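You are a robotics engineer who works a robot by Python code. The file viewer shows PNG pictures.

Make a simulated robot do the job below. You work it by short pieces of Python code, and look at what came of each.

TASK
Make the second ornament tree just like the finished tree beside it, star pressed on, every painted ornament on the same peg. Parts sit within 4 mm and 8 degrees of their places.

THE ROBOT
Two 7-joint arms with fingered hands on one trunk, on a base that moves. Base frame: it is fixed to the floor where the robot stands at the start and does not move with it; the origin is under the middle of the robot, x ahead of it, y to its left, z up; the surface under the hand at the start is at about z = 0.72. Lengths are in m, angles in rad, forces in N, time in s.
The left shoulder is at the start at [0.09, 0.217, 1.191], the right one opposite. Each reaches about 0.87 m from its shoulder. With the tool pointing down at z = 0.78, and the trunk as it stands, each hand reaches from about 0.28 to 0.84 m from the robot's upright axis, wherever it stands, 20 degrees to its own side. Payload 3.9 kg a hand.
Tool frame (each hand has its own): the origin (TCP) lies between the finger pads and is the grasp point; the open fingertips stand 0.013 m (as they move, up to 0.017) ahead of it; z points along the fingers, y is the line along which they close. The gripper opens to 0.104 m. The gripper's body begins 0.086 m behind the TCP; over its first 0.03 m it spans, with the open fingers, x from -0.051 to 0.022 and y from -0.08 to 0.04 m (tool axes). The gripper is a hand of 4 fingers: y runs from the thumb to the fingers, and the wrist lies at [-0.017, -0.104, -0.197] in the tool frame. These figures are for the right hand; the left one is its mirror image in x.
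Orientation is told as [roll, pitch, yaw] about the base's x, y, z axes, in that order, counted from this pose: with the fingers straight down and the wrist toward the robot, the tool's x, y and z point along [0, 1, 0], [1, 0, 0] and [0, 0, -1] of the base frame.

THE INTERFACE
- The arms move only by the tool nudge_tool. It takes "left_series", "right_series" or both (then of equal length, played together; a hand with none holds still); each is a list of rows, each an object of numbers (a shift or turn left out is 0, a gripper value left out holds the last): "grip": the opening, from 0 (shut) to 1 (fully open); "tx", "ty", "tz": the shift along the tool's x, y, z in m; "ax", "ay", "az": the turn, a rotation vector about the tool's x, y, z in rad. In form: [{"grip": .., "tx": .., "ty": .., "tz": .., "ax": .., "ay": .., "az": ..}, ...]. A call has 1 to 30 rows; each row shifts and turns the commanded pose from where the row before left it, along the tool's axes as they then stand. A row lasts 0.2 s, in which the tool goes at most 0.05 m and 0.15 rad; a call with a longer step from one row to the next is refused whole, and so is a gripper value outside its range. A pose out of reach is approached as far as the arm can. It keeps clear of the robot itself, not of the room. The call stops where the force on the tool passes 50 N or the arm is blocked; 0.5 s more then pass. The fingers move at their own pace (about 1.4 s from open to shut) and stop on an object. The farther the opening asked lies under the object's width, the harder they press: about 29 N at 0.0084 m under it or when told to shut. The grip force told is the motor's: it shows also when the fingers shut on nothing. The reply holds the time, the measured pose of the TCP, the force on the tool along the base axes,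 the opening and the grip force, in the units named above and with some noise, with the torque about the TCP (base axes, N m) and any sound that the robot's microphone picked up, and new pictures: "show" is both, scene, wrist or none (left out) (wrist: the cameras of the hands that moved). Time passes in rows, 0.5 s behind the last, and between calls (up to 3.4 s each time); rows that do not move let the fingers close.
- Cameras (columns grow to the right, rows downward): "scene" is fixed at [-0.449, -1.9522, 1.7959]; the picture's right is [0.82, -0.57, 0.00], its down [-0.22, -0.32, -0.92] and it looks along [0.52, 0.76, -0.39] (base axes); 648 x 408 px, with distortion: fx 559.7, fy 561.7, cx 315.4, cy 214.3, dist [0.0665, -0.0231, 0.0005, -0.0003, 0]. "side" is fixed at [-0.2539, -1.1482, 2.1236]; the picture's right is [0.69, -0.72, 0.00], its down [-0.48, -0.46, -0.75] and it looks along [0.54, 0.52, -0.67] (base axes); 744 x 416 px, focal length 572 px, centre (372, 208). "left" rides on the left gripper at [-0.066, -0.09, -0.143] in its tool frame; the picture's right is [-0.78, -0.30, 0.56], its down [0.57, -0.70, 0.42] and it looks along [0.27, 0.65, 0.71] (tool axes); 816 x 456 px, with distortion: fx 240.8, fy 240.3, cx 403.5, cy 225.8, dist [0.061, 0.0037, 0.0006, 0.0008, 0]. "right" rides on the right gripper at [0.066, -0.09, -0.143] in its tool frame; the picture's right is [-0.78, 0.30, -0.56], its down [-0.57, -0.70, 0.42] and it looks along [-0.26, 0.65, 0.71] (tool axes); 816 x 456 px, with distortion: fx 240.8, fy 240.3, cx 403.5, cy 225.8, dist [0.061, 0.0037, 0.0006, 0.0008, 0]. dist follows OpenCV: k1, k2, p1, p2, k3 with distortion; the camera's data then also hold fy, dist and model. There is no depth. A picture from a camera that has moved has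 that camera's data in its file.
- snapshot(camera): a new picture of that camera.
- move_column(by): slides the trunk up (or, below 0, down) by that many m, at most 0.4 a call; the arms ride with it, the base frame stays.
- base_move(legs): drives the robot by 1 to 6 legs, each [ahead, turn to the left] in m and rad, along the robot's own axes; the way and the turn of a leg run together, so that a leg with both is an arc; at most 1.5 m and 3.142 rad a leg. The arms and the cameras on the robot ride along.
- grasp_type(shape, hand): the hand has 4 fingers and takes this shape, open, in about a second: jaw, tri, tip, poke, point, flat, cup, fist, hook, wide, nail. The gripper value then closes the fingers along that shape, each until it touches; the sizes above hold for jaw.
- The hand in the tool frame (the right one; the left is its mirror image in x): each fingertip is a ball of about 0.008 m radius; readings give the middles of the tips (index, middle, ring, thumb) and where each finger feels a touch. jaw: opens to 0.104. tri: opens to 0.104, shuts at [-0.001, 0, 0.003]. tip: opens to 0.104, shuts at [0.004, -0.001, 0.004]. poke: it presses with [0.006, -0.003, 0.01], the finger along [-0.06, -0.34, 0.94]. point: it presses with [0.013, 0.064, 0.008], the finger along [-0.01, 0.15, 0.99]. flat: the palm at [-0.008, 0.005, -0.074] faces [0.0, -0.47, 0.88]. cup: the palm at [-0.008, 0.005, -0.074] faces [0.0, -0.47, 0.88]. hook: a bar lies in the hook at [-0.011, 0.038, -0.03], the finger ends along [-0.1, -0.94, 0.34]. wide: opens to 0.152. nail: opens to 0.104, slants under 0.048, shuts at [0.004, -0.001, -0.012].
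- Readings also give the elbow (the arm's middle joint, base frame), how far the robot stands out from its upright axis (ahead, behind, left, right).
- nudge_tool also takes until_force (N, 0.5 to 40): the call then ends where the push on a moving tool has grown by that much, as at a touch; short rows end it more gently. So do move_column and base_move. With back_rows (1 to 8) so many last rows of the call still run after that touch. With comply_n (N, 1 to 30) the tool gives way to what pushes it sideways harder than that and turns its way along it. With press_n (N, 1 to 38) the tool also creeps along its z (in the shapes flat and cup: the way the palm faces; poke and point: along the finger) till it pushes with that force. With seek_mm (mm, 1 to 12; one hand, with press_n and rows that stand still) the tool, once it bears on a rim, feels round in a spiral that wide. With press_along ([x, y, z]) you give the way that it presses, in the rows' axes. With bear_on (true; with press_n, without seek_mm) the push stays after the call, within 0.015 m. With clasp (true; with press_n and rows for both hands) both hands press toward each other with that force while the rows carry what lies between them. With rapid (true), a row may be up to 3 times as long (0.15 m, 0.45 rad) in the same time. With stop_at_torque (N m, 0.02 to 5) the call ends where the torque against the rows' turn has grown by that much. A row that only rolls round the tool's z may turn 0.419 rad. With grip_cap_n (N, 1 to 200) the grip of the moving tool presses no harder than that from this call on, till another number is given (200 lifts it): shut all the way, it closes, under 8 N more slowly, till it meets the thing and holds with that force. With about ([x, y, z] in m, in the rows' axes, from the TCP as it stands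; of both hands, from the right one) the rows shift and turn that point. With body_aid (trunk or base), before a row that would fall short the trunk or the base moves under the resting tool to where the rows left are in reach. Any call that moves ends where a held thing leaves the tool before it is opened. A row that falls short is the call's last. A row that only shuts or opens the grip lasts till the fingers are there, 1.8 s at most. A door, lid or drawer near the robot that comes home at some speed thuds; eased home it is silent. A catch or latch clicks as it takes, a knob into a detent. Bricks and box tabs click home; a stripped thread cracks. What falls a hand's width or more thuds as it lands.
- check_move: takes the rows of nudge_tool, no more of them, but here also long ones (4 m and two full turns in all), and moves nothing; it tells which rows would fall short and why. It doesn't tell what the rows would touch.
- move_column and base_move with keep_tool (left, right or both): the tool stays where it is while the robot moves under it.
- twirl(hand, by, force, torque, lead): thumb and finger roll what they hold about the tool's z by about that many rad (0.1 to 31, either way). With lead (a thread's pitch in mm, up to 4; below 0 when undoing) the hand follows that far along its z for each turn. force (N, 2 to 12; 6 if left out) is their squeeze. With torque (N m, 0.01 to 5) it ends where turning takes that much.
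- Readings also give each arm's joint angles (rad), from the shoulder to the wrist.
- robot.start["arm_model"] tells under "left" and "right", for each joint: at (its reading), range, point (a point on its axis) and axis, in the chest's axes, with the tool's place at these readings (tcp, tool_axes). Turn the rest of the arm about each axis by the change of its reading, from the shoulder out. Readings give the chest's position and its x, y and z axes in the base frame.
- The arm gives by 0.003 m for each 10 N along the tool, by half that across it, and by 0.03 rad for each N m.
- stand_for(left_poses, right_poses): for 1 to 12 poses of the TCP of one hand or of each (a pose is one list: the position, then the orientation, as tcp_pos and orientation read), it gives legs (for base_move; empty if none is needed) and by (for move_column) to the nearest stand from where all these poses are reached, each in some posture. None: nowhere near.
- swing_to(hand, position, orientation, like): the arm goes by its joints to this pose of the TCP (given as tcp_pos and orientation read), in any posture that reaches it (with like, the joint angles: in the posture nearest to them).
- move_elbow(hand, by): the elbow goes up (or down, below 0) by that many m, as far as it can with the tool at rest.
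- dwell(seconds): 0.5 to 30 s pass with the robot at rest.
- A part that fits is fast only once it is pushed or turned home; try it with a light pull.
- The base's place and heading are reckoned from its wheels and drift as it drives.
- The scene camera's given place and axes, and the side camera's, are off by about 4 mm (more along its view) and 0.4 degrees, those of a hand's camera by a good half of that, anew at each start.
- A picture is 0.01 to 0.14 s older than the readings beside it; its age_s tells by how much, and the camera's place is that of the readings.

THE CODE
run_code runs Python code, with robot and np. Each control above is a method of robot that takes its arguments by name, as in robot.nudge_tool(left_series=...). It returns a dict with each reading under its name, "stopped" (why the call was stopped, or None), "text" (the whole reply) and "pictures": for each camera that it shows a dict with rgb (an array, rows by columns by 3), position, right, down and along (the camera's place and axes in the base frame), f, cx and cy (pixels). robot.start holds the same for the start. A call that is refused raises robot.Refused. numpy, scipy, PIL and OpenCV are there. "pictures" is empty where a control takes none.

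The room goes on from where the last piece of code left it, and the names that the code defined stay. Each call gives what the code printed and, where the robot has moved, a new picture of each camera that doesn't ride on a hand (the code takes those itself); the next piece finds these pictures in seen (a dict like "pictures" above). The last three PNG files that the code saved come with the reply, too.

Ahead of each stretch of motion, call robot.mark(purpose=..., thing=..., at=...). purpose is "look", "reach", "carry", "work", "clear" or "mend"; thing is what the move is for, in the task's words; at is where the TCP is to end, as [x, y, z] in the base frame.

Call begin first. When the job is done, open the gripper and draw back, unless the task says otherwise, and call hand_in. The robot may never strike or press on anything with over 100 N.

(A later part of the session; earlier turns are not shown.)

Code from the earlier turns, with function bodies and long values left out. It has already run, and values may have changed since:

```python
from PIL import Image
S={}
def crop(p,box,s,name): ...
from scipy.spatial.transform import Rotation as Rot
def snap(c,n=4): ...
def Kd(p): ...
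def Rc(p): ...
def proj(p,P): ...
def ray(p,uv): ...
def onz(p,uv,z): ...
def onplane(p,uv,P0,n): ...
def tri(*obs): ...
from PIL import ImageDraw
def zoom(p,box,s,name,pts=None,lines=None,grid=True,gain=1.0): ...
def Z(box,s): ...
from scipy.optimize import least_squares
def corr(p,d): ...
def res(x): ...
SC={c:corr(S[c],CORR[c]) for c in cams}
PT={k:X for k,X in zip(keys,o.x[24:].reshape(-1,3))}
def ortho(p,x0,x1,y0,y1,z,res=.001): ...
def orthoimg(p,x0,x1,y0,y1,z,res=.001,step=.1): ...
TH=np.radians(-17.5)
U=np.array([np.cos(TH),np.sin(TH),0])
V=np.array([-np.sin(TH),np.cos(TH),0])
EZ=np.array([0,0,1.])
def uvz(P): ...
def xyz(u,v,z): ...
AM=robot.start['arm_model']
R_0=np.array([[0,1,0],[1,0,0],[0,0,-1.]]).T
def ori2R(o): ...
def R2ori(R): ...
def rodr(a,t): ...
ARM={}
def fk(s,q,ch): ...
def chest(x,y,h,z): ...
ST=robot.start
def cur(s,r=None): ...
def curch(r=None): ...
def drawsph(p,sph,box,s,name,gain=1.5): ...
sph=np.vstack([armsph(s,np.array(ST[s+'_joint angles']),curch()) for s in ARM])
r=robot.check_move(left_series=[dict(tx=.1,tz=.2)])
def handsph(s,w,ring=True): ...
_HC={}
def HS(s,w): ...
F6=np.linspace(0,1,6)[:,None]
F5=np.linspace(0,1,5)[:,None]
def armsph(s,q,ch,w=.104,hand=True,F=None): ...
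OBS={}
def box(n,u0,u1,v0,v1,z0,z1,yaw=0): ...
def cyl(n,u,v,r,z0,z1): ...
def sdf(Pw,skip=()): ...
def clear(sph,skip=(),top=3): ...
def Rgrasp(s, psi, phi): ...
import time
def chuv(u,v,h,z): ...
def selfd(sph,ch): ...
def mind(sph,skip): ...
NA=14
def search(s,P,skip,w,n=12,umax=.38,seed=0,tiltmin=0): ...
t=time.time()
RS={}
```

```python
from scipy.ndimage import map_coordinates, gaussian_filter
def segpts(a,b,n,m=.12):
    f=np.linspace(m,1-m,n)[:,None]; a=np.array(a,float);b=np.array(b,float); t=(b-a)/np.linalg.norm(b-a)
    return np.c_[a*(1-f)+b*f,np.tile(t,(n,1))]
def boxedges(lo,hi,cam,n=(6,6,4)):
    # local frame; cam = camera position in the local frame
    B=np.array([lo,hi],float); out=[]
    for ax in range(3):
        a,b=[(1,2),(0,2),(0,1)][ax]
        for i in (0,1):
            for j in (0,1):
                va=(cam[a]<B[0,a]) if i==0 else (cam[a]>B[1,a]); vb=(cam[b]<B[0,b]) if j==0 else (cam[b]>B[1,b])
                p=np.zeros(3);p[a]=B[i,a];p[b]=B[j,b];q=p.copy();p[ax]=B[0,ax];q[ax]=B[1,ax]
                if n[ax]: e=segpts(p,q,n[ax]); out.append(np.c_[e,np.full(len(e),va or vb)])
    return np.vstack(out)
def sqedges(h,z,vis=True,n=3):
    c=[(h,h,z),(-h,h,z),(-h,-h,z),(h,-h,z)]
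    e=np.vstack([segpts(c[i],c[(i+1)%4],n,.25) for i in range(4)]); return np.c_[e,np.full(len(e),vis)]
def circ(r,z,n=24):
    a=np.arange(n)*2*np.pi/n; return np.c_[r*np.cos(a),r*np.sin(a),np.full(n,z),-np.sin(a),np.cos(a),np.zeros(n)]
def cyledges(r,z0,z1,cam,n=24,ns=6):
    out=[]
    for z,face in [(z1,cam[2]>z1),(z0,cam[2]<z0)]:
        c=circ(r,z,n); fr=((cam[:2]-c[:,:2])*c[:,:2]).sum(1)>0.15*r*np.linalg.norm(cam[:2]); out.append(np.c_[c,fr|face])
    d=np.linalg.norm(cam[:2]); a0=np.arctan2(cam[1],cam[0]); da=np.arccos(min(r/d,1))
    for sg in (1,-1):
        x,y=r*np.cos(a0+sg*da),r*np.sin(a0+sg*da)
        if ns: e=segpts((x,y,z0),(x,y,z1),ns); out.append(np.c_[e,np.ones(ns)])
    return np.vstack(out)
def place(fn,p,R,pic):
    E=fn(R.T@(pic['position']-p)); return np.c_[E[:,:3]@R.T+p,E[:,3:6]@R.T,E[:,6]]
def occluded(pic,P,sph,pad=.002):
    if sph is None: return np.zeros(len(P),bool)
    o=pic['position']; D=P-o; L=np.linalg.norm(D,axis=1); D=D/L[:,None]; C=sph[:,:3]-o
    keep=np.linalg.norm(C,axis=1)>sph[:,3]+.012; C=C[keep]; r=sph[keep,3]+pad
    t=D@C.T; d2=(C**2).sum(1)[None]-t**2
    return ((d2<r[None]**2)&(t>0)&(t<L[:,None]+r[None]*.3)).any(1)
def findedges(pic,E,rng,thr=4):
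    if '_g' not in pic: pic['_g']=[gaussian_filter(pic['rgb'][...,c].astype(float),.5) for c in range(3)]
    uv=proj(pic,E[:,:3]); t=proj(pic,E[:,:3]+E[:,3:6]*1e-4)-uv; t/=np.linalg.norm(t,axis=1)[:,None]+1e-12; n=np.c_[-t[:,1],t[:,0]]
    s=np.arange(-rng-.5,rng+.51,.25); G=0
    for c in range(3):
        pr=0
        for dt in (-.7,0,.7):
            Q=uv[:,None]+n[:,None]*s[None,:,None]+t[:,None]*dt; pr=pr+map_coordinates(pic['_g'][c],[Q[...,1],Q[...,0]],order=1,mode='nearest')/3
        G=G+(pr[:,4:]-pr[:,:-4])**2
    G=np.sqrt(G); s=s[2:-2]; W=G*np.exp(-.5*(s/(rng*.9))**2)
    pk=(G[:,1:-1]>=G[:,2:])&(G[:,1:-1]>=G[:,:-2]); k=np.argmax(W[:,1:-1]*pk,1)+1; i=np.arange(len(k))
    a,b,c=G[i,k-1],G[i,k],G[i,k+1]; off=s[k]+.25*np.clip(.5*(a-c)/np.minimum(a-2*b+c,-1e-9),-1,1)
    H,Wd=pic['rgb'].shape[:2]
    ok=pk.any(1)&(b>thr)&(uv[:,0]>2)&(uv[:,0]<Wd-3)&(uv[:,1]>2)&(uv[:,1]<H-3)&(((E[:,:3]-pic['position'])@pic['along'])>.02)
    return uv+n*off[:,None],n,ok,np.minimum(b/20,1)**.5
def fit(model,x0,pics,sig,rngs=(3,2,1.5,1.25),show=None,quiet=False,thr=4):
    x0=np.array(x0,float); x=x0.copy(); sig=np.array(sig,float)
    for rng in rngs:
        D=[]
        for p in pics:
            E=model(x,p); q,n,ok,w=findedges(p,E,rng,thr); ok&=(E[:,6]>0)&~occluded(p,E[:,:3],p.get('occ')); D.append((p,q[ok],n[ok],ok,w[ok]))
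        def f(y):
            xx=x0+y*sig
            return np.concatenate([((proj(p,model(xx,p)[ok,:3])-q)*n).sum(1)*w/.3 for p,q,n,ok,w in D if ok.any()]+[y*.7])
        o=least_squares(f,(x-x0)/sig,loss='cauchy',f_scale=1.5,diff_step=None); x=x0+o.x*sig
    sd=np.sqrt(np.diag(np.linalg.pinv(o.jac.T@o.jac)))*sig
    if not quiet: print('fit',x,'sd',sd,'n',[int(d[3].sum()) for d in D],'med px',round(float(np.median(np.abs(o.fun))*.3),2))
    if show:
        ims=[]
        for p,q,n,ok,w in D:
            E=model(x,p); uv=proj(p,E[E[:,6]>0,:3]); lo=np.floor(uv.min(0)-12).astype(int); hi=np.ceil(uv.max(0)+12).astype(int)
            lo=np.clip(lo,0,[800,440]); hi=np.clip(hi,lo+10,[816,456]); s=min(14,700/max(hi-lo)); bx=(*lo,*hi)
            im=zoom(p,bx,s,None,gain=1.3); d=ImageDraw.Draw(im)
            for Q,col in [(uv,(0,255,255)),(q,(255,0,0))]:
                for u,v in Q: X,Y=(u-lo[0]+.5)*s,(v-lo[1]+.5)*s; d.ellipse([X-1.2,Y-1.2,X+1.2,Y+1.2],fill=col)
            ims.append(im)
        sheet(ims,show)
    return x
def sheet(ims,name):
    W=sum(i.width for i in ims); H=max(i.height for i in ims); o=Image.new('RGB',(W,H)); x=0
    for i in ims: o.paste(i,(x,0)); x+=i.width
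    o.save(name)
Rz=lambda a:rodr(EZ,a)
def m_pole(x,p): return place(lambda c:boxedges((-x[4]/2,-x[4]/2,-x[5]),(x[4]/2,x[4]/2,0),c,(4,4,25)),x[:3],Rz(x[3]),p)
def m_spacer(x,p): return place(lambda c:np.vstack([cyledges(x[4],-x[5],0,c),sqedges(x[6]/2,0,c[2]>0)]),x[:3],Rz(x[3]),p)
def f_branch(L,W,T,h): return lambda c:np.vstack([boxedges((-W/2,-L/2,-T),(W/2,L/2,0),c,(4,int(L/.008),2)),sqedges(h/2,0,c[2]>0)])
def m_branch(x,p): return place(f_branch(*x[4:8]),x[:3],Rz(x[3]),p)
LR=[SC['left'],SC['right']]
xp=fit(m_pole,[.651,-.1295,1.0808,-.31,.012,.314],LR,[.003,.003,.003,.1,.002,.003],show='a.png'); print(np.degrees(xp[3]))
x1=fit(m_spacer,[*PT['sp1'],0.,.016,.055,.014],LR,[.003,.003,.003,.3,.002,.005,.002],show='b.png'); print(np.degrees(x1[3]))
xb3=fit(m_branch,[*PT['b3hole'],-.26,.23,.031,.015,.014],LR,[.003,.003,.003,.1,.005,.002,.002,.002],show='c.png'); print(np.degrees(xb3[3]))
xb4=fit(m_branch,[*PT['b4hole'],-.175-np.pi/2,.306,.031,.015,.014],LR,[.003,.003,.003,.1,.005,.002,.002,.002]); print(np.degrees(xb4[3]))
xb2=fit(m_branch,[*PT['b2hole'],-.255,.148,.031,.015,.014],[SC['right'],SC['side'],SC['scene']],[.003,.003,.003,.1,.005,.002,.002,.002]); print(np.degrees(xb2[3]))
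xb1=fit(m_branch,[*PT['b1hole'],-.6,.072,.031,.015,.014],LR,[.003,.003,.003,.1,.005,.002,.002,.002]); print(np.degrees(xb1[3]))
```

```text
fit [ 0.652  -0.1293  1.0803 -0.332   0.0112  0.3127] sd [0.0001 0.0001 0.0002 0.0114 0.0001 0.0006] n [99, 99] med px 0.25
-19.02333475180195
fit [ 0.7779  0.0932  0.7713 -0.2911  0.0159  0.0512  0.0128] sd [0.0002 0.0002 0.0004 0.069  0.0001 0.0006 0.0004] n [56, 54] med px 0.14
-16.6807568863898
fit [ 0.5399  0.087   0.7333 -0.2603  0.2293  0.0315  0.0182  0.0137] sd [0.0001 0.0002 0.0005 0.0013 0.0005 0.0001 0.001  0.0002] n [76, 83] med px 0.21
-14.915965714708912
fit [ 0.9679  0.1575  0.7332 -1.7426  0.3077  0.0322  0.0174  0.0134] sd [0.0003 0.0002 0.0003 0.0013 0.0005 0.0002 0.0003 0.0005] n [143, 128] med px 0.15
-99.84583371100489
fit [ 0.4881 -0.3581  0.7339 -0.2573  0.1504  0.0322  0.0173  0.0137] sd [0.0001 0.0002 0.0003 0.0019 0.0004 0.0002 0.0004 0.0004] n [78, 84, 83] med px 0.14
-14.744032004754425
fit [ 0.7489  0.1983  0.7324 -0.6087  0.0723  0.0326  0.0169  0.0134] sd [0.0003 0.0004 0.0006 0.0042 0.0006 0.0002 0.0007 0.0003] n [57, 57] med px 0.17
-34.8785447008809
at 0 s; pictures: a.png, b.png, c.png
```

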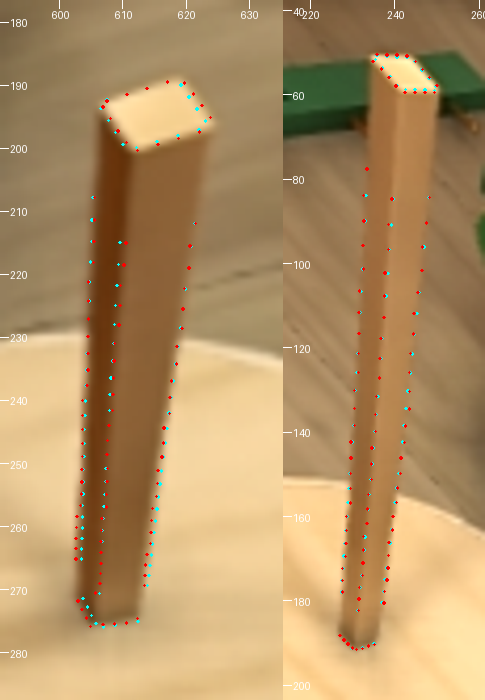

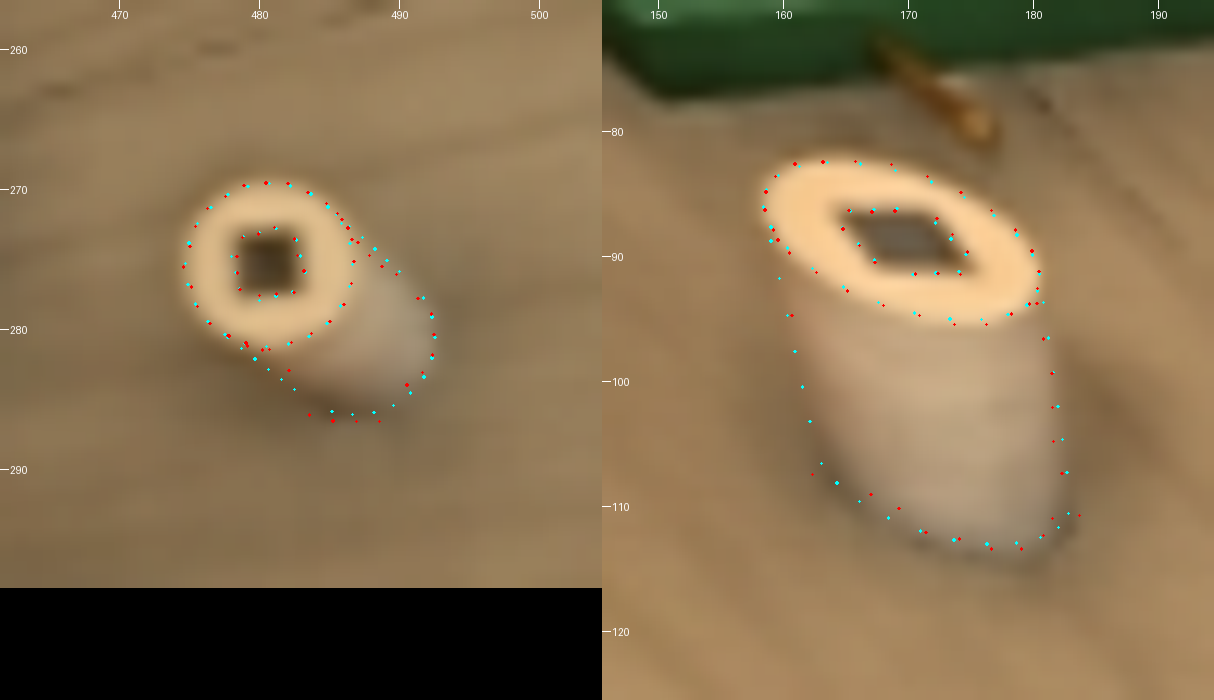

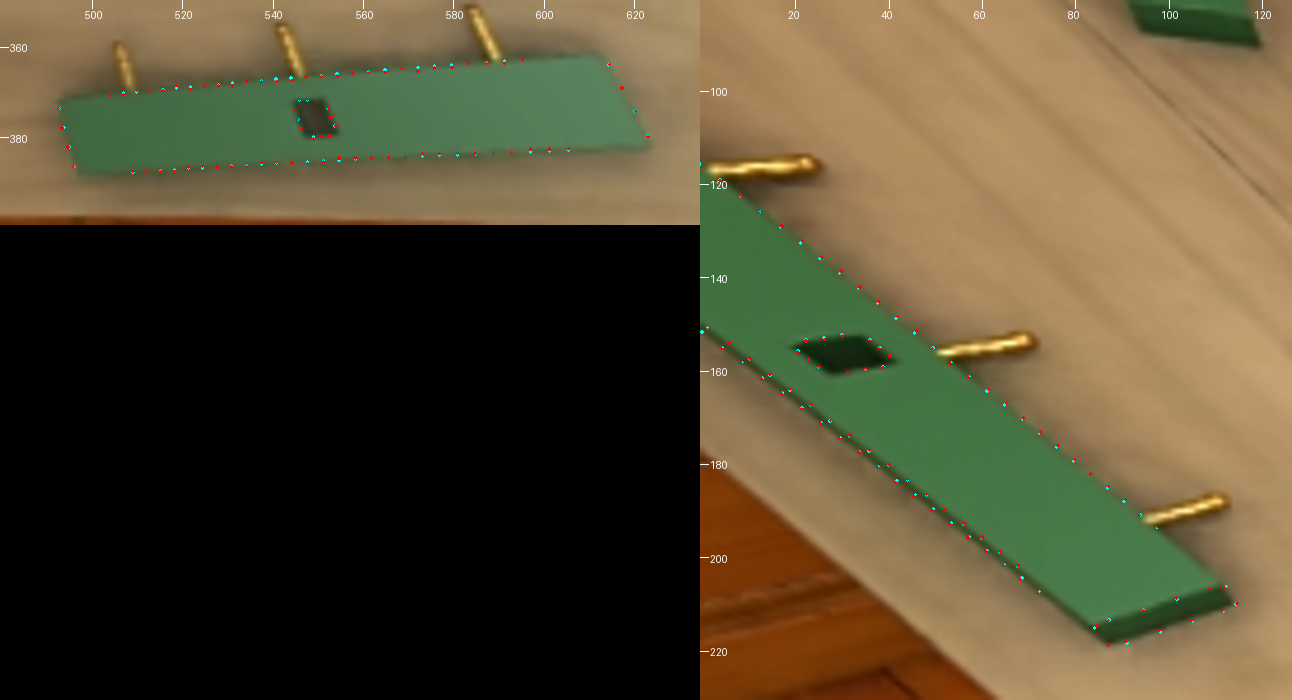

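```python
from scipy.spatial.transform import Slerp
D=np.radians
def jac(F):
    p,R,P,A=F; return np.r_[np.cross(A,p-P).T,A.T]
def ik(s,q,ch,p,R,it=30,qref=None,gain=.0):
    m=ARM[s]; q=q.copy(); lo,hi=m['rng'].T
    for _ in range(it):
        F=fk(s,q,ch); e=np.r_[p-F[0],Rot.from_matrix(R@F[1].T).as_rotvec()*.25]; J=jac(F); J[3:]*=.25
        mg=np.minimum(q-lo,hi-q); g=np.where(mg<.35,(.35-mg)*np.sign((lo+hi)/2-q),0)
        Ji=J.T@np.linalg.inv(J@J.T+1e-5*np.eye(6)); dq=Ji@e+(np.eye(7)-Ji@J)@(g*.15+(0 if qref is None else gain*(qref-q)))
        q=np.clip(q+dq*min(1,.3/(np.abs(dq).max()+1e-9)),lo,hi)
        if np.abs(dq).max()<2e-3: break
    F=fk(s,q,ch); err=np.linalg.norm(np.r_[p-F[0],Rot.from_matrix(R@F[1].T).as_rotvec()*.25])
    return q,err,F
def path(wps,vmax=.045,wmax=.135,blend=.04,ease=True,n=None):
    # wps: list of (p,R); returns poses per row along a corner-rounded path
    Ps=np.array([w[0] for w in wps]); Rs=Rot.from_matrix([w[1] for w in wps])
    L=[max(np.linalg.norm(Ps[i+1]-Ps[i])/vmax,(Rs[i+1]*Rs[i].inv()).magnitude()/wmax,1e-3) for i in range(len(wps)-1)]
    s=np.r_[0,np.cumsum(L)]; T=s[-1]; g=np.linspace(0,T,400)
    P=np.c_[[np.interp(g,s,Ps[:,k]) for k in range(3)]].T; Q=Slerp(s,Rs)(np.clip(g,0,T)).as_quat()
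    for i in range(1,len(Q)):
        if Q[i]@Q[i-1]<0: Q[i]*=-1
    k=int(min(blend/vmax/T*400,150))
    if k>0 and len(wps)>2:
        X=np.c_[P,Q]; Xp=np.r_[2*X[0]-X[k:0:-1],X,2*X[-1]-X[-2:-k-2:-1]]; X=np.array([np.convolve(Xp[:,j],np.ones(2*k+1)/(2*k+1),'valid') for j in range(7)]).T; P,Q=X[:,:3],X[:,3:]
    N=n or max(int(np.ceil(T+(1.6 if ease else 0))),2 if ease else 1)
    w=np.ones(N)
    if ease and N>=4: w[0]=.55; w[-1]=.3; w[-2]=.7
    elif ease and N>1: w[-1]=.5
    f=np.cumsum(w)/w.sum()*T
    Pn=np.c_[[np.interp(f,g,P[:,j]) for j in range(3)]].T; Qn=np.c_[[np.interp(f,g,Q[:,j]) for j in range(4)]].T
    Pn[-1]=Ps[-1]; Rn=Rot.from_quat(Qn).as_matrix(); Rn[-1]=wps[-1][1]
    return list(zip(Pn,Rn))
def sim(s,q,ch,poses,w=.06,skip=(),held=None,verbose=True):
    m=ARM[s]; worst=(9,);wh=(9,); wm=(9,); we=0; ws=9; Q=[]; wo=(9,)
    for i,(p,R) in enumerate(poses):
        q,err,F=ik(s,q,ch,p,R); Q.append(q); sph=armsph(s,q,ch,w,F=F)
        worst=min(worst,(*clear(sph[:NA],skip,1)[0],i)); wh=min(wh,(*clear(sph[NA:],tuple(skip)+('table',),1)[0],i)); we=max(we,err); ws=min(ws,selfd(sph,ch).min())
        if held is not None: wo=min(wo,(*clear(np.c_[held[:,:3]@R.T+p,held[:,3]],tuple(skip)+('table',),1)[0],i))
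        mg=np.minimum(q-m['rng'][:,0],m['rng'][:,1]-q); wm=min(wm,(round(float(mg.min()),2),int(mg.argmin())+1,i))
    if verbose: print(f' {s} n={len(poses)} err={we:.3f} arm={worst} hand={wh} held={wo} self={ws:.3f} jm={wm} q={q.round(2)} elb={uvz(F[2][3]).round(2)}')
    return q
POLE=np.array([.652,-.1293,1.0803]); PYAW=D(-18.5)
def above(p,dz): return np.array(p)+[0,0,dz]
def atz(p,z): return np.array([p[0],p[1],z])
def hd(psi): return np.cos(psi)*U+np.sin(psi)*V
def trial(base,verbose=True):
    ch=chuv(*base); s='left'; q=np.array(ST['left_joint angles']); p,R,_,_=fk(s,q,ch)
    def run(name,wps,skip):
        nonlocal q,p,R
        print(name,end=''); q=sim(s,q,ch,path([(p,R)]+wps),skip=skip); p,R=wps[-1]
    G=Rgrasp(s,D(-50),D(40)); g=atz(PT['sp1'],.758)
    run('sp1',[(g-G[:,2]*.1+[0,0,.05],G),(g,G)],('sp1',))
    run('up',[(atz(g,1.1),G),(atz(POLE,1.14),G)],('sp1',)); run('down',[(atz(POLE,.81),G)],('sp1','pole','base2'))
    G2=Rgrasp(s,D(7.5),0); g=atz(PT['b4hole'],.728)-hd(D(7.5))*.065
    run('b4',[(p-G[:,2]*.08,G),(above(g,.12),G2),(g,G2)],('sp1',))
    G=Rgrasp(s,D(-90),0); t=POLE+V*.065
    run('up',[(atz(g,.9)-U*.1,G2),(xyz(.65,.3,1.11),Rgrasp(s,D(-60),0)),(atz(t,1.11),G)],('sp1',)); run('down',[(atz(t,.835),G)],('sp1',))
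    G2=Rgrasp(s,D(0),D(40)); g=atz(PT['sp2'],.758)
    run('sp2',[(above(p,.06)+V*.05,G),(g-G2[:,2]*.08+[0,0,.04],G2),(g,G2)],('sp1','sp2'))
    G=Rgrasp(s,D(-50),D(40))
    run('up',[(atz(g,1.1),G2),(atz(POLE,1.14),G)],('sp1','sp2')); run('down',[(atz(POLE,.885),G)],('sp1','sp2','pole'))
    q0,p0,R0_=q,p,R
    for name,a,mid,b in [('A',92.5,0,-90),('B',-87.5,-180,-270),('C',-87.5,0,90),('D',-267.5,-180,-90)]:
        q,p,R=q0,p0,R0_; G2=Rgrasp(s,D(a),0); g=atz(PT['b3hole'],.728)-hd(D(a))*.045
        run('b3'+name,[(p-R[:,2]*.08,R),(above(g,.15),Rgrasp(s,D((a-50)/2),0)),(above(g,.08),G2),(g,G2)],('sp1','sp2'))
        t=POLE-hd(D(b))*.045; G=Rgrasp(s,D(b),0)
        run(' up',[(atz(g,.9),G2),(atz(g,1.11)+U*.05,Rgrasp(s,D(mid),0)),(atz(t,1.11),G)],('sp1','sp2')); run(' down',[(atz(t,.91),G)],('sp1','sp2'))
for b in [(.2,.03,0,1.25),(.27,.03,0,1.33)]:
    print('=====',b); trial(b)
```

```text
===== (0.2, 0.03, 0, 1.25)
sp1 left n=17 err=0.000 arm=(-0.038, 'lwall', 5, 10) hand=(0.092, 'mstar', 7, 3) held=(9,) self=0.140 jm=(0.05, 4, 6) q=[-0.12  0.92 -0.69  1.62 -0.56 -0.4   2.52] elb=[0.26 0.47 1.06]
up left n=15 err=0.073 arm=(-0.038, 'lwall', 5, 4) hand=(0.065, 'pole', 44, 13) held=(9,) self=0.107 jm=(0.0, 4, 8) q=[-0.99  2.5   1.11  2.51  0.77 -1.21  2.97] elb=[0.42 0.43 1.41]
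down left n=9 err=0.397 arm=(0.075, 'lwall', 5, 6) hand=(0.111, 'mo3', 7, 4) held=(9,) self=0.104 jm=(0.0, 1, 1) q=[-1.15  2.57  0.78  2.34  0.12 -1.56  3.  ] elb=[0.44 0.43 1.38]
b4 left n=15 err=0.398 arm=(0.001, 'lwall', 12, 14) hand=(-0.08, 'lwall', 2, 14) held=(9,) self=0.133 jm=(0.0, 1, 0) q=[-1.15  2.57  0.54  1.4   1.65 -0.72  2.75] elb=[0.44 0.44 1.38]
up left n=19 err=0.363 arm=(-0.004, 'lwall', 5, 13) hand=(-0.069, 'lwall', 2, 0) held=(9,) self=0.127 jm=(0.0, 1, 0) q=[-0.84  2.42  1.02  2.47  1.21 -1.    1.68] elb=[0.39 0.44 1.42]
down left n=8 err=0.219 arm=(0.065, 'lwall', 5, 0) hand=(0.047, 'pole', 10, 2) held=(9,) self=0.130 jm=(0.0, 1, 3) q=[-1.15  2.57  0.58  2.17  0.15 -0.84  2.58] elb=[0.44 0.43 1.38]
sp2 left n=19 err=0.425 arm=(-0.005, 'lwall', 5, 14) hand=(0.062, 'pole', 48, 0) held=(9,) self=0.125 jm=(0.0, 1, 0) q=[-1.15  2.46  0.41  2.32  0.12 -1.77  3.  ] elb=[0.42 0.46 1.37]
up left n=19 err=0.389 arm=(-0.006, 'lwall', 5, 2) hand=(-0.037, 'lwall', 2, 6) held=(9,) self=-0.034 jm=(0.0, 1, 0) q=[ 0.16 -0.21 -0.7   2.4  -0.64 -1.82  1.25] elb=[0.34 0.17 0.98]
down left n=8 err=0.000 arm=(0.203, 'base2', 11, 7) hand=(0.086, 'base2', 31, 7) held=(9,) self=-0.022 jm=(0.11, 4, 0) q=[-0.34  0.14 -0.74  2.06 -0.69 -0.99  1.7 ] elb=[0.19 0.27 0.97]
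b3A left n=25 err=0.135 arm=(0.042, 'pole', 11, 18) hand=(0.023, 'pole', 44, 0) held=(9,) self=-0.061 jm=(0.0, 2, 12) q=[-0.14 -0.4   0.04  1.6  -0.55 -2.01  3.  ] elb=[0.26 0.14 0.98]
 up left n=30 err=0.279 arm=(0.015, 'pole', 11, 8) hand=(0.045, 'pole', 44, 29) held=(9,) self=-0.055 jm=(0.0, 2, 0) q=[ 0.37 -0.35 -0.4   2.25 -0.54 -2.01  0.15] elb=[0.38 0.14 1.01]
 down left n=7 err=0.006 arm=(0.065, 'pole', 13, 6) hand=(0.012, 'pole', 10, 3) held=(9,) self=-0.027 jm=(0.0, 6, 0) q=[-0.13 -0.03 -0.57  2.14 -0.39 -1.46  0.43] elb=[0.26 0.23 0.96]
b3B left n=14 err=0.031 arm=(0.092, 'lwall', 5, 10) hand=(0.022, 'pole', 44, 0) held=(9,) self=-0.017 jm=(0.0, 4, 4) q=[-0.77  0.63 -0.46  2.09 -0.38 -0.61  0.9 ] elb=[0.08 0.39 1.07]
 up left n=30 err=0.230 arm=(-0.034, 'lwall', 5, 15) hand=(0.045, 'lwall', 47, 10) held=(9,) self=0.062 jm=(0.0, 1, 5) q=[-1.15  2.57  1.48  1.52  2.63 -1.67 -2.05] elb=[0.44 0.42 1.4 ]
 down left n=7 err=0.319 arm=(0.082, 'lwall', 5, 5) hand=(0.09, 'pole', 31, 3) held=(9,) self=0.130 jm=(0.0, 1, 0) q=[-1.15  2.57  1.19  1.61  2.57 -1.25 -2.25] elb=[0.44 0.42 1.39]
b3C left n=14 err=0.031 arm=(0.092, 'lwall', 5, 10) hand=(0.022, 'pole', 44, 0) held=(9,) self=-0.017 jm=(0.0, 4, 4) q=[-0.77  0.63 -0.46  2.09 -0.38 -0.61  0.9 ] elb=[0.08 0.39 1.07]
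 up left n=29 err=0.483 arm=(0.039, 'lwall', 5, 4) hand=(0.091, 'pole', 7, 28) held=(9,) self=-0.050 jm=(0.0, 2, 13) q=[ 2.47 -0.4   2.57  1.23 -1.86 -2.01  3.  ] elb=[0.45 0.03 1.39]
 down left n=7 err=0.184 arm=(0.042, 'mstar', 13, 6) hand=(0.019, 'pole', 26, 4) held=(9,) self=-0.004 jm=(0.0, 2, 0) q=[ 2.09 -0.4   2.57  1.18 -1.8  -1.72  3.  ] elb=[0.5  0.05 1.32]
b3D left n=34 err=0.043 arm=(-0.038, 'lwall', 5, 12) hand=(0.023, 'pole', 44, 0) held=(9,) self=-0.012 jm=(0.0, 4, 7) q=[ 1.26  0.81 -2.07  1.91  1.87 -0.93 -2.06] elb=[0.54 0.39 1.21]
 up left n=29 err=0.125 arm=(-0.021, 'lwall', 5, 16) hand=(0.049, 'pole', 44, 28) held=(9,) self=0.124 jm=(0.0, 4, 13) q=[ 2.36  1.27 -2.23  2.51  1.1  -0.98  1.85] elb=[0.43 0.42 1.46]
 down left n=7 err=0.026 arm=(0.054, 'pole', 12, 6) hand=(0.012, 'pole', 10, 3) held=(9,) self=0.135 jm=(0.0, 4, 0) q=[ 1.69  0.99 -2.26  2.33  0.38 -1.04  2.22] elb=[0.53 0.4  1.33]
===== (0.27, 0.03, 0, 1.33)
sp1 left n=19 err=0.021 arm=(-0.038, 'lwall', 5, 10) hand=(0.075, 'mstar', 7, 5) held=(9,) self=0.097 jm=(0.0, 4, 6) q=[-0.38  0.45 -0.29  1.39 -1.   -0.07  2.4 ] elb=[0.25 0.37 1.08]
up left n=15 err=0.160 arm=(-0.035, 'lwall', 5, 6) hand=(0.085, 'mstar', 7, 13) held=(9,) self=0.104 jm=(0.0, 1, 12) q=[-1.15  2.57  1.04  2.51  0.46 -1.45  3.  ] elb=[0.51 0.43 1.47]
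down left n=9 err=0.514 arm=(0.074, 'lwall', 5, 5) hand=(0.09, 'mstar', 7, 1) held=(9,) self=0.099 jm=(0.0, 1, 0) q=[-1.15  2.57  0.76  2.49  0.18 -1.93  3.  ] elb=[0.51 0.43 1.46]
b4 left n=15 err=0.493 arm=(0.039, 'lwall', 12, 12) hand=(-0.049, 'lwall', 2, 13) held=(9,) self=0.096 jm=(0.0, 1, 0) q=[-1.15  2.57  0.47  1.56  1.3  -0.66  3.  ] elb=[0.51 0.44 1.46]
up left n=19 err=0.397 arm=(-0.029, 'lwall', 5, 13) hand=(-0.04, 'lwall', 2, 0) held=(9,) self=0.128 jm=(0.0, 1, 0) q=[-0.95  2.41  0.82  2.51  0.77 -1.05  1.99] elb=[0.47 0.45 1.49]
down left n=8 err=0.334 arm=(0.066, 'lwall', 5, 0) hand=(0.063, 'pole', 41, 1) held=(9,) self=0.102 jm=(0.0, 1, 2) q=[-1.15  2.57  0.47  2.25 -0.11 -1.1   2.86] elb=[0.51 0.44 1.46]
sp2 left n=19 err=0.557 arm=(0.032, 'lwall', 5, 14) hand=(0.08, 'mo2', 7, 1) held=(9,) self=0.076 jm=(0.0, 1, 0) q=[-1.15  2.57  0.46  2.4   0.14 -2.01  3.  ] elb=[0.51 0.44 1.46]
up left n=19 err=0.538 arm=(0.001, 'lwall', 5, 3) hand=(0.004, 'lwall', 2, 6) held=(9,) self=-0.085 jm=(0.0, 1, 0) q=[-0.48 -0.14 -1.02  2.51 -0.9  -1.39  1.26] elb=[0.23 0.18 1.07]
down left n=8 err=0.000 arm=(0.2, 'base2', 11, 7) hand=(0.086, 'base2', 31, 7) held=(9,) self=-0.075 jm=(0.03, 4, 0) q=[-0.65  0.06 -0.7   1.92 -0.99 -0.63  1.85] elb=[0.18 0.24 1.09]
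b3A left n=25 err=0.050 arm=(0.036, 'pole', 11, 19) hand=(0.023, 'pole', 44, 0) held=(9,) self=-0.068 jm=(0.0, 2, 18) q=[-0.33 -0.4   0.01  1.5  -0.5  -1.84  3.  ] elb=[0.29 0.14 1.07]
 up left n=30 err=0.123 arm=(0.032, 'pole', 11, 6) hand=(0.044, 'pole', 7, 28) held=(9,) self=-0.085 jm=(0.0, 2, 0) q=[-0.14 -0.23 -0.73  2.44 -0.63 -1.83  0.23] elb=[0.33 0.17 1.05]
 down left n=7 err=0.000 arm=(0.066, 'pole', 13, 6) hand=(0.012, 'pole', 10, 3) held=(9,) self=-0.038 jm=(0.08, 4, 0) q=[-0.46  0.02 -0.67  2.13 -0.52 -1.16  0.49] elb=[0.23 0.24 1.06]
b3B left n=14 err=0.000 arm=(0.023, 'lwall', 5, 9) hand=(0.022, 'pole', 44, 0) held=(9,) self=0.008 jm=(0.14, 4, 6) q=[-0.64  0.88 -0.75  1.76 -1.   -0.51  1.82] elb=[0.19 0.45 1.17]
 up left n=30 err=0.352 arm=(-0.034, 'lwall', 5, 5) hand=(0.115, 'pole', 31, 14) held=(9,) self=0.074 jm=(0.0, 2, 10) q=[-0.37  2.57  0.64  1.92 -2.86 -1.14  3.  ] elb=[0.43 0.4  1.56]
 down left n=7 err=0.389 arm=(0.081, 'lwall', 5, 6) hand=(0.085, 'mstar', 44, 4) held=(9,) self=0.122 jm=(0.0, 2, 0) q=[-0.91  2.57  0.54  1.87 -2.86 -0.64  3.  ] elb=[0.49 0.42 1.5 ]
b3C left n=14 err=0.000 arm=(0.023, 'lwall', 5, 9) hand=(0.022, 'pole', 44, 0) held=(9,) self=0.008 jm=(0.14, 4, 6) q=[-0.64  0.88 -0.75  1.76 -1.   -0.51  1.82] elb=[0.19 0.45 1.17]
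 up left n=29 err=0.514 arm=(-0.023, 'lwall', 5, 5) hand=(0.127, 'pole', 48, 12) held=(9,) self=-0.068 jm=(0.0, 2, 15) q=[ 1.03 -0.4   0.51  1.57 -2.05 -2.01  2.36] elb=[0.57 0.11 1.2 ]
 down left n=7 err=0.514 arm=(0.012, 'pole', 9, 6) hand=(0.036, 'mo3', 47, 6) held=(9,) self=-0.038 jm=(0.0, 2, 0) q=[ 0.36 -0.4   0.14  1.34 -0.79 -2.01  3.  ] elb=[0.45 0.14 1.09]
b3D left n=34 err=0.000 arm=(-0.037, 'lwall', 5, 15) hand=(0.023, 'pole', 44, 0) held=(9,) self=0.012 jm=(0.09, 3, 22) q=[ 1.04  0.66 -2.23  1.44 -1.12  0.79  0.68] elb=[0.59 0.37 1.21]
 up left n=29 err=0.247 arm=(-0.024, 'lwall', 5, 14) hand=(-0.01, 'pole', 7, 26) held=(9,) self=0.014 jm=(0.0, 4, 15) q=[-0.06  0.04 -0.21  2.51 -2.86  1.89  3.  ] elb=[0.35 0.26 1.04]
 down left n=7 err=0.158 arm=(0.101, 'pole', 12, 6) hand=(-0.017, 'pole', 0, 6) held=(9,) self=-0.027 jm=(0.0, 4, 0) q=[-0.61 -0.18 -0.26  2.33 -2.86  1.12  3.  ] elb=[0.21 0.18 1.08]
at 0 s; pictures: none, as the robot has not moved
```

```python
def ikm(s,ch,p,R,w=.06,skip=(),n=10,seed=0,allsol=False):
    rg=np.random.default_rng(seed); m=ARM[s]; out=[]
    for i in range(n):
        q0=np.clip(np.array([.6,.7,-.3,1.5,0,0,0])+rg.normal(0,1,7)*[.7,.4,.7,.3,1.3,1.,1.3],m['rng'][:,0]+.1,m['rng'][:,1]-.1)
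        q,err,F=ik(s,q0,ch,p,R,it=40)
        if err>.002: continue
        sph=armsph(s,q,ch,w,F=F); mg=np.minimum(q-m['rng'][:,0],m['rng'][:,1]-q).min(); c=mind(sph[:NA],skip).min(); sd=selfd(sph,ch).min()
        out.append((min(mg/.35,c/.05,(sd+.01)/.04),q,mg,c,sd,uvz(F[2][3])))
    out.sort(key=lambda a:-a[0])
    return out if allsol else (out[0] if out else (-9,None))
KP={}
s='left'
for psi in (-45,-90,-135): 
    KP[f'spHi{psi}']=('left',atz(POLE,1.135),Rgrasp(s,D(psi),D(35))); KP[f'spLo{psi}']=('left',atz(POLE,.81),Rgrasp(s,D(psi),D(35)))
KP['proHi']=('left',atz(POLE,1.135),Rgrasp(s,D(160),D(-40))); KP['proLo']=('left',atz(POLE,.95),Rgrasp(s,D(160),D(-40)))
KP['brHi']=('left',atz(POLE+V*.06,1.1),Rgrasp(s,D(-90),0)); KP['brLo']=('left',atz(POLE+V*.06,.835),Rgrasp(s,D(-90),0))
KP['brRevHi']=('left',atz(POLE-V*.045,1.1),Rgrasp(s,D(90),0)); KP['brRevLo']=('left',atz(POLE-V*.045,.91),Rgrasp(s,D(90),0))
KP['b4']=('left',atz(PT['b4hole'],.726)-hd(D(7.5))*.065,Rgrasp(s,D(7.5),0))
KP['b3']=('left',atz(PT['b3hole'],.726)+V*.045,Rgrasp(s,D(-87.5),0)); KP['b3rev']=('left',atz(PT['b3hole'],.726)-V*.045,Rgrasp(s,D(92.5),0))
KP['sp2']=('left',atz(PT['sp2'],.758),Rgrasp(s,D(-10),D(35)))
KP['Rb3rev']=('right',atz(PT['b3hole'],.726)+V*.045,Rgrasp('right',D(-87.5),0))
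KP['RbrHi']=('right',atz(POLE-V*.045,1.1),Rgrasp('right',D(90),0))
KP['Rb2']=('right',atz(PT['b2hole'],.726)-V*.045,Rgrasp('right',D(92.5),0))
t=time.time(); stands=[(u,-.02,-.05,z) for u in (.08,.17,.26,.35) for z in (1.1,1.25,1.42)]
print(' '*10,' '.join(f'{b[0]:.2f}/{b[3]:.2f}' for b in stands))
for k,(s,p,R) in KP.items():
    print(f'{k:10s}',' '.join(f'{ikm(s,chuv(*b),p,R,n=8,skip=("sp1","sp2"))[0]:9.1f}' for b in stands))
print(time.time()-t)
```

```text
0.08/1.10 0.08/1.25 0.08/1.42 0.17/1.10 0.17/1.25 0.17/1.42 0.26/1.10 0.26/1.25 0.26/1.42 0.35/1.10 0.35/1.25 0.35/1.42
spHi-45          0.8       0.6       1.4      -9.0      -0.1       0.7      -9.0      -9.0       0.0      -9.0      -9.0      -9.0
spLo-45          1.4       2.0       1.3       0.7       1.8       1.3       0.1       1.4       1.0      -9.0       1.0       0.5
spHi-90          1.2       0.9       1.4       0.4       0.4       0.6      -9.0      -9.0      -9.0      -9.0      -9.0      -9.0
spLo-90          1.4       2.2       2.1       0.6       1.6       2.1      -9.0       1.2       2.1      -9.0       0.9       1.9
spHi-135         1.7       2.0       2.3       1.4       1.2       1.5       0.8       0.9       0.9       0.3       0.3       0.4
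spLo-135         1.6       1.9      -9.0       1.5       1.7       1.8       0.9       1.5       2.2       0.4       1.0       2.1
proHi            2.0       1.7       2.2       1.2       1.0       1.6       0.8       0.4       0.8       0.3      -9.0       0.1
proLo            1.7       1.9       1.9       1.0       1.7       1.9       0.4       0.8       1.9      -9.0       0.2       1.5
brHi             1.2       0.9       1.6       0.4       0.1       0.7      -9.0      -9.0       0.0      -9.0      -9.0      -9.0
brLo             1.2       1.5       1.5       0.5       1.3       1.4      -9.0       0.8       1.5      -9.0       0.3       1.3
brRevHi         -9.0       0.1       0.5       0.0       0.8       1.2       0.3       0.9       1.6       0.6       1.3       1.9
brRevLo          0.2       0.5      -9.0       0.6       0.8       1.1       0.8       0.8       1.1       0.9       0.9       1.1
b4              -9.0      -9.0      -9.0       0.9      -9.0      -9.0       1.0       1.0      -9.0       1.0       1.1       1.1
b3               0.4       1.7       2.9       0.1       1.4       2.1      -9.0       0.7       1.5       0.1       0.7       0.9
b3rev            1.4       1.4      -9.0       1.4       1.5       1.3       1.0       1.4       1.5       0.4       1.5       1.5
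sp2              1.2       2.0       0.9       0.7       1.5       0.9       0.3       0.7       1.5      -0.3       0.2       1.1
Rb3rev          -9.0      -9.0      -9.0      -9.0      -9.0      -9.0      -9.0      -9.0      -9.0      -9.0      -9.0      -9.0
RbrHi            1.2       1.5       1.9       0.9       0.8       1.4       0.7       0.3       0.9      -0.2       0.6       0.6
Rb2              1.1       2.3       2.2       0.4       1.7       2.6      -9.0       1.3       2.6      -9.0       1.2       2.2
41.895273208618164
at 0 s; pictures: none, as the robot has not moved
```

```python
def Rzy(z,y):
    z=xyz(*z); z/=np.linalg.norm(z); y=xyz(*y); y-=z*(y@z); y/=np.linalg.norm(y); return np.c_[np.cross(y,z),y,z]
G3=Rzy((.68,-.23,-.7),(-.32,-.95,0)); G4=Rzy((.48,-.2,-.85),(-.33,-.95,.04))
for b in [(.3,0,0,1.08),(.36,0,0,1.08),(.4,0,0,1.08),(.36,-.05,-.14,1.08),(.4,-.05,-.14,1.08),(.4,0,0,1.15)]:
    for nm,G in [('sp3',G3),('sp4',G4)]:
        o=ikm('left',chuv(*b),atz(PT[nm],.762),G,w=.05,skip=('sp3',nm,'sp1','sp2'),n=14,allsol=True)
        print(b,nm,[(round(a[3],3),round(a[2],2),a[5].round(2).tolist()) for a in o[:3]],len(o))
def rows_of(p,R,poses):
    rows=[]
    for p2,R2 in poses:
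        t=R.T@(p2-p); a=Rot.from_matrix(R.T@R2).as_rotvec(); rows.append(dict(zip(['tx','ty','tz','ax','ay','az'],map(float,np.r_[t,a])))); p,R=p2,R2
    return rows
def check(s,wps,base=None):
    # as if the chest stood at base
    ch=curch()
    if base is not None:
        c2=chuv(*base); M=ch[1]@c2[1].T; wps=[(M@(p-c2[0])+ch[0],M@R) for p,R in wps]
    r=robot.check_move(**{s+'_series':rows_of(*cur(s),wps)}); return '\n'.join(l for l in r['text'].split('\n') if 'fingertips' not in l)
s='left'
for base in [(.14,0,0,1.172),(.14,0,0,1.07),(.14,0,0,1.3)]:
    Ga=Rgrasp(s,D(-35),D(35)); Gb=Rgrasp(s,D(-125),D(35)); g=atz(PT['sp1'],.757)
    w=[(g-Ga[:,2]*.1+[0,0,.05],Ga),(g,Ga),(atz(g,.9),Ga),(atz(POLE,1.135)+V*.05,Gb),(atz(POLE,1.135),Gb),(atz(POLE,.81),Gb)]
    print(base,check(s,w,base))
    G2=Rgrasp(s,D(7.5),D(5)); g=atz(PT['b4hole'],.726)-hd(D(7.5))*.08; G=Rgrasp(s,D(-90),D(5)); t=POLE+V*.08
    w=[(atz(POLE,.85)+V*.1,Gb),(above(g,.1),G2),(g,G2),(atz(g,.9)-U*.1,G2),(xyz(.62,.3,1.11),Rgrasp(s,D(-60),0)),(atz(t,1.1),G),(atz(t,.835),G)]
    print(base,check(s,w,base))
```

```text
(0.3, 0, 0, 1.08) sp3 [(np.float64(0.087), np.float64(0.47), [0.64, 0.32, 0.99]), (np.float64(0.087), np.float64(0.47), [0.64, 0.31, 0.99]), (np.float64(0.086), np.float64(0.39), [0.65, 0.32, 1.02])] 6
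(0.3, 0, 0, 1.08) sp4 [] 0
(0.36, 0, 0, 1.08) sp3 [(np.float64(0.085), np.float64(0.67), [0.62, 0.36, 0.91]), (np.float64(0.085), np.float64(0.72), [0.62, 0.37, 0.91]), (np.float64(0.081), np.float64(0.85), [0.64, 0.42, 1.0])] 11
(0.36, 0, 0, 1.08) sp4 [(np.float64(0.031), np.float64(0.69), [0.71, 0.35, 1.06]), (np.float64(0.029), np.float64(0.8), [0.7, 0.35, 1.03]), (np.float64(0.027), np.float64(0.32), [0.72, 0.33, 1.1])] 12
(0.4, 0, 0, 1.08) sp3 [(np.float64(0.084), np.float64(0.65), [0.63, 0.37, 0.88]), (np.float64(0.084), np.float64(0.73), [0.62, 0.39, 0.89]), (np.float64(0.076), np.float64(0.88), [0.63, 0.42, 0.93])] 11
(0.4, 0, 0, 1.08) sp4 [(np.float64(0.04), np.float64(1.02), [0.72, 0.39, 1.04]), (np.float64(0.037), np.float64(0.7), [0.73, 0.38, 1.08]), (np.float64(0.031), np.float64(0.89), [0.69, 0.37, 0.94])] 11
(0.36, -0.05, -0.14, 1.08) sp3 [(np.float64(0.086), np.float64(0.64), [0.63, 0.34, 0.92]), (np.float64(0.08), np.float64(0.87), [0.64, 0.38, 1.01]), (np.float64(0.08), np.float64(0.75), [0.64, 0.35, 0.95])] 12
(0.36, -0.05, -0.14, 1.08) sp4 [(np.float64(0.027), np.float64(0.94), [0.7, 0.33, 1.05]), (np.float64(0.026), np.float64(0.96), [0.7, 0.34, 1.04]), (np.float64(0.023), np.float64(0.34), [0.72, 0.31, 1.11])] 11
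(0.4, -0.05, -0.14, 1.08) sp3 [(np.float64(0.086), np.float64(0.79), [0.62, 0.39, 0.95]), (np.float64(0.085), np.float64(0.65), [0.63, 0.35, 0.9]), (np.float64(0.08), np.float64(1.06), [0.65, 0.41, 1.02])] 12
(0.4, -0.05, -0.14, 1.08) sp4 [(np.float64(0.037), np.float64(0.99), [0.72, 0.37, 1.07]), (np.float64(0.037), np.float64(1.17), [0.71, 0.37, 1.05]), (np.float64(0.031), np.float64(0.24), [0.73, 0.36, 1.1])] 12
(0.4, 0, 0, 1.15) sp3 [(np.float64(0.087), np.float64(0.74), [0.63, 0.36, 0.94]), (np.float64(0.087), np.float64(0.76), [0.63, 0.37, 0.95]), (np.float64(0.08), np.float64(0.81), [0.64, 0.39, 0.98])] 11
(0.4, 0, 0, 1.15) sp4 [(np.float64(0.038), np.float64(0.92), [0.72, 0.37, 1.07]), (np.float64(0.035), np.float64(0.75), [0.73, 0.37, 1.1]), (np.float64(0.034), np.float64(0.31), [0.74, 0.36, 1.12])] 11
(0.14, 0, 0, 1.172) every row is in reach
(0.14, 0, 0, 1.172) every row is in reach
(0.14, 0, 0, 1.07) every row is in reach
(0.14, 0, 0, 1.07) every row is in reach
(0.14, 0, 0, 1.3) every row is in reach
(0.14, 0, 0, 1.3) left hand would fall short: row 3 (row 3: the arm is stretched; short by 0.072 m and 0.0 rad; another posture of the arm reaches the last pose; with body_aid the robot looks for a place from which the rows are in reach)
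at 0 s; pictures: scene, side
```

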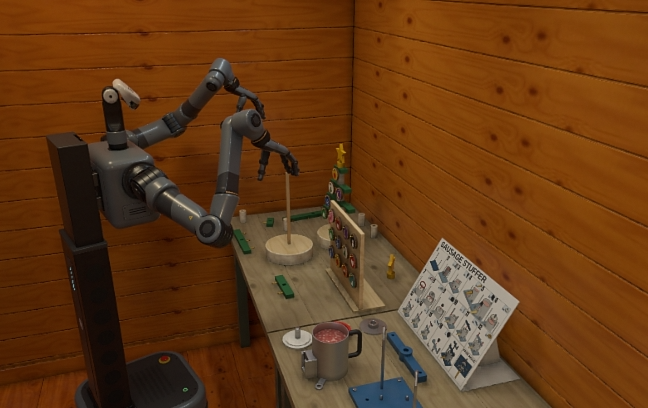

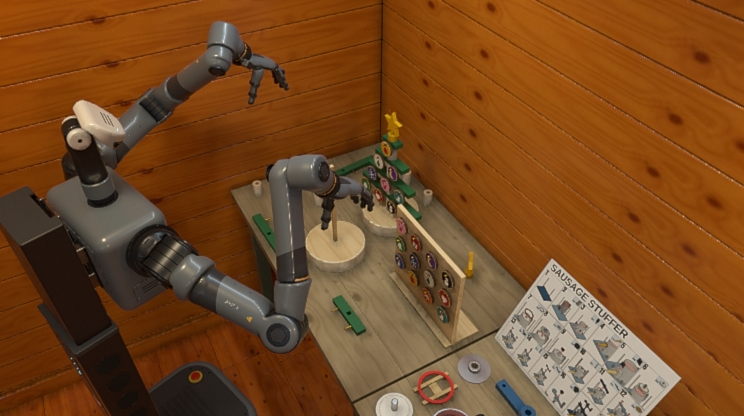

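```python
LOG=[]
def upd(r,show=True):
    global ST
    ST=r; LOG.append(r)
    if show: print('\n'.join(l for l in r['text'].split('\n') if not l.startswith(('chest axes','stands out','trunk travel'))))
    return r
PICS=[]
def grab(c,n=4,tag=''):
    p=snap(c,n); p['cam']=c; p['st']=ST; p['tag']=tag; PICS.append(p); return p
for c in ['left','right']: S[c]['cam']=c; S[c]['st']=robot.start; S[c]['tag']='start'; PICS.append(S[c])
robot.mark(purpose='reach',thing='first spacer (step up to the table)',at=[0.718,-0.179,1.269])
upd(robot.base_move(legs=[[0,-0.34],[0.14,0]]))
pl=grab('left',8,'A'); pr=grab('right',8,'A')
zoom(pl,(0,0,816,456),2,'a.png',grid=False,gain=1.2); zoom(pr,(0,0,816,456),2,'b.png',grid=False,gain=1.2)
```

```text
clock: 3.0
left_tcp_pos: [0.7178, -0.1768, 1.2694]
left_orientation: [0.0, 0.0, -0.336]
left_wrist_force: [0.5, -0.1, 0.7]
left_torque: [-0.01, -0.02, -0.03]
left_width: 0.1036
left_finger_force: 0.0
left_shape: jaw
left_fingertips: [[-0.0117, 0.059, 0.0029], [0.0113, 0.0596, 0.0035], [0.0355, 0.0601, 0.0004], [-0.0001, -0.0599, 0.0014]]
left_joint angles: [1.506, 0.71, -0.611, 1.686, 1.049, -1.955, 1.002]
left_elbow: [0.5773, 0.1265, 1.2244]
right_tcp_pos: [0.4257, -0.5599, 1.1856]
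right_orientation: [0.001, -0.001, -0.336]
right_wrist_force: [-0.4, 0.2, 0.3]
right_torque: [-0.03, -0.02, 0.0]
right_width: 0.1038
right_finger_force: 0.1
right_shape: jaw
right_fingertips: [[0.0113, 0.0592, 0.0037], [-0.0108, 0.0603, 0.0047], [-0.0346, 0.0597, 0.0003], [0.0001, -0.0598, 0.0007]]
right_joint angles: [0.387, 1.117, 0.504, 2.234, 1.278, -2.007, 0.518]
right_elbow: [0.1345, -0.5587, 1.0817]
robot x, y, heading: [0.1296, -0.0481, -0.335]
chest position: [0.1319, -0.0469, 1.1714]
at 3 s; pictures: scene, side, a.png, b.png
```

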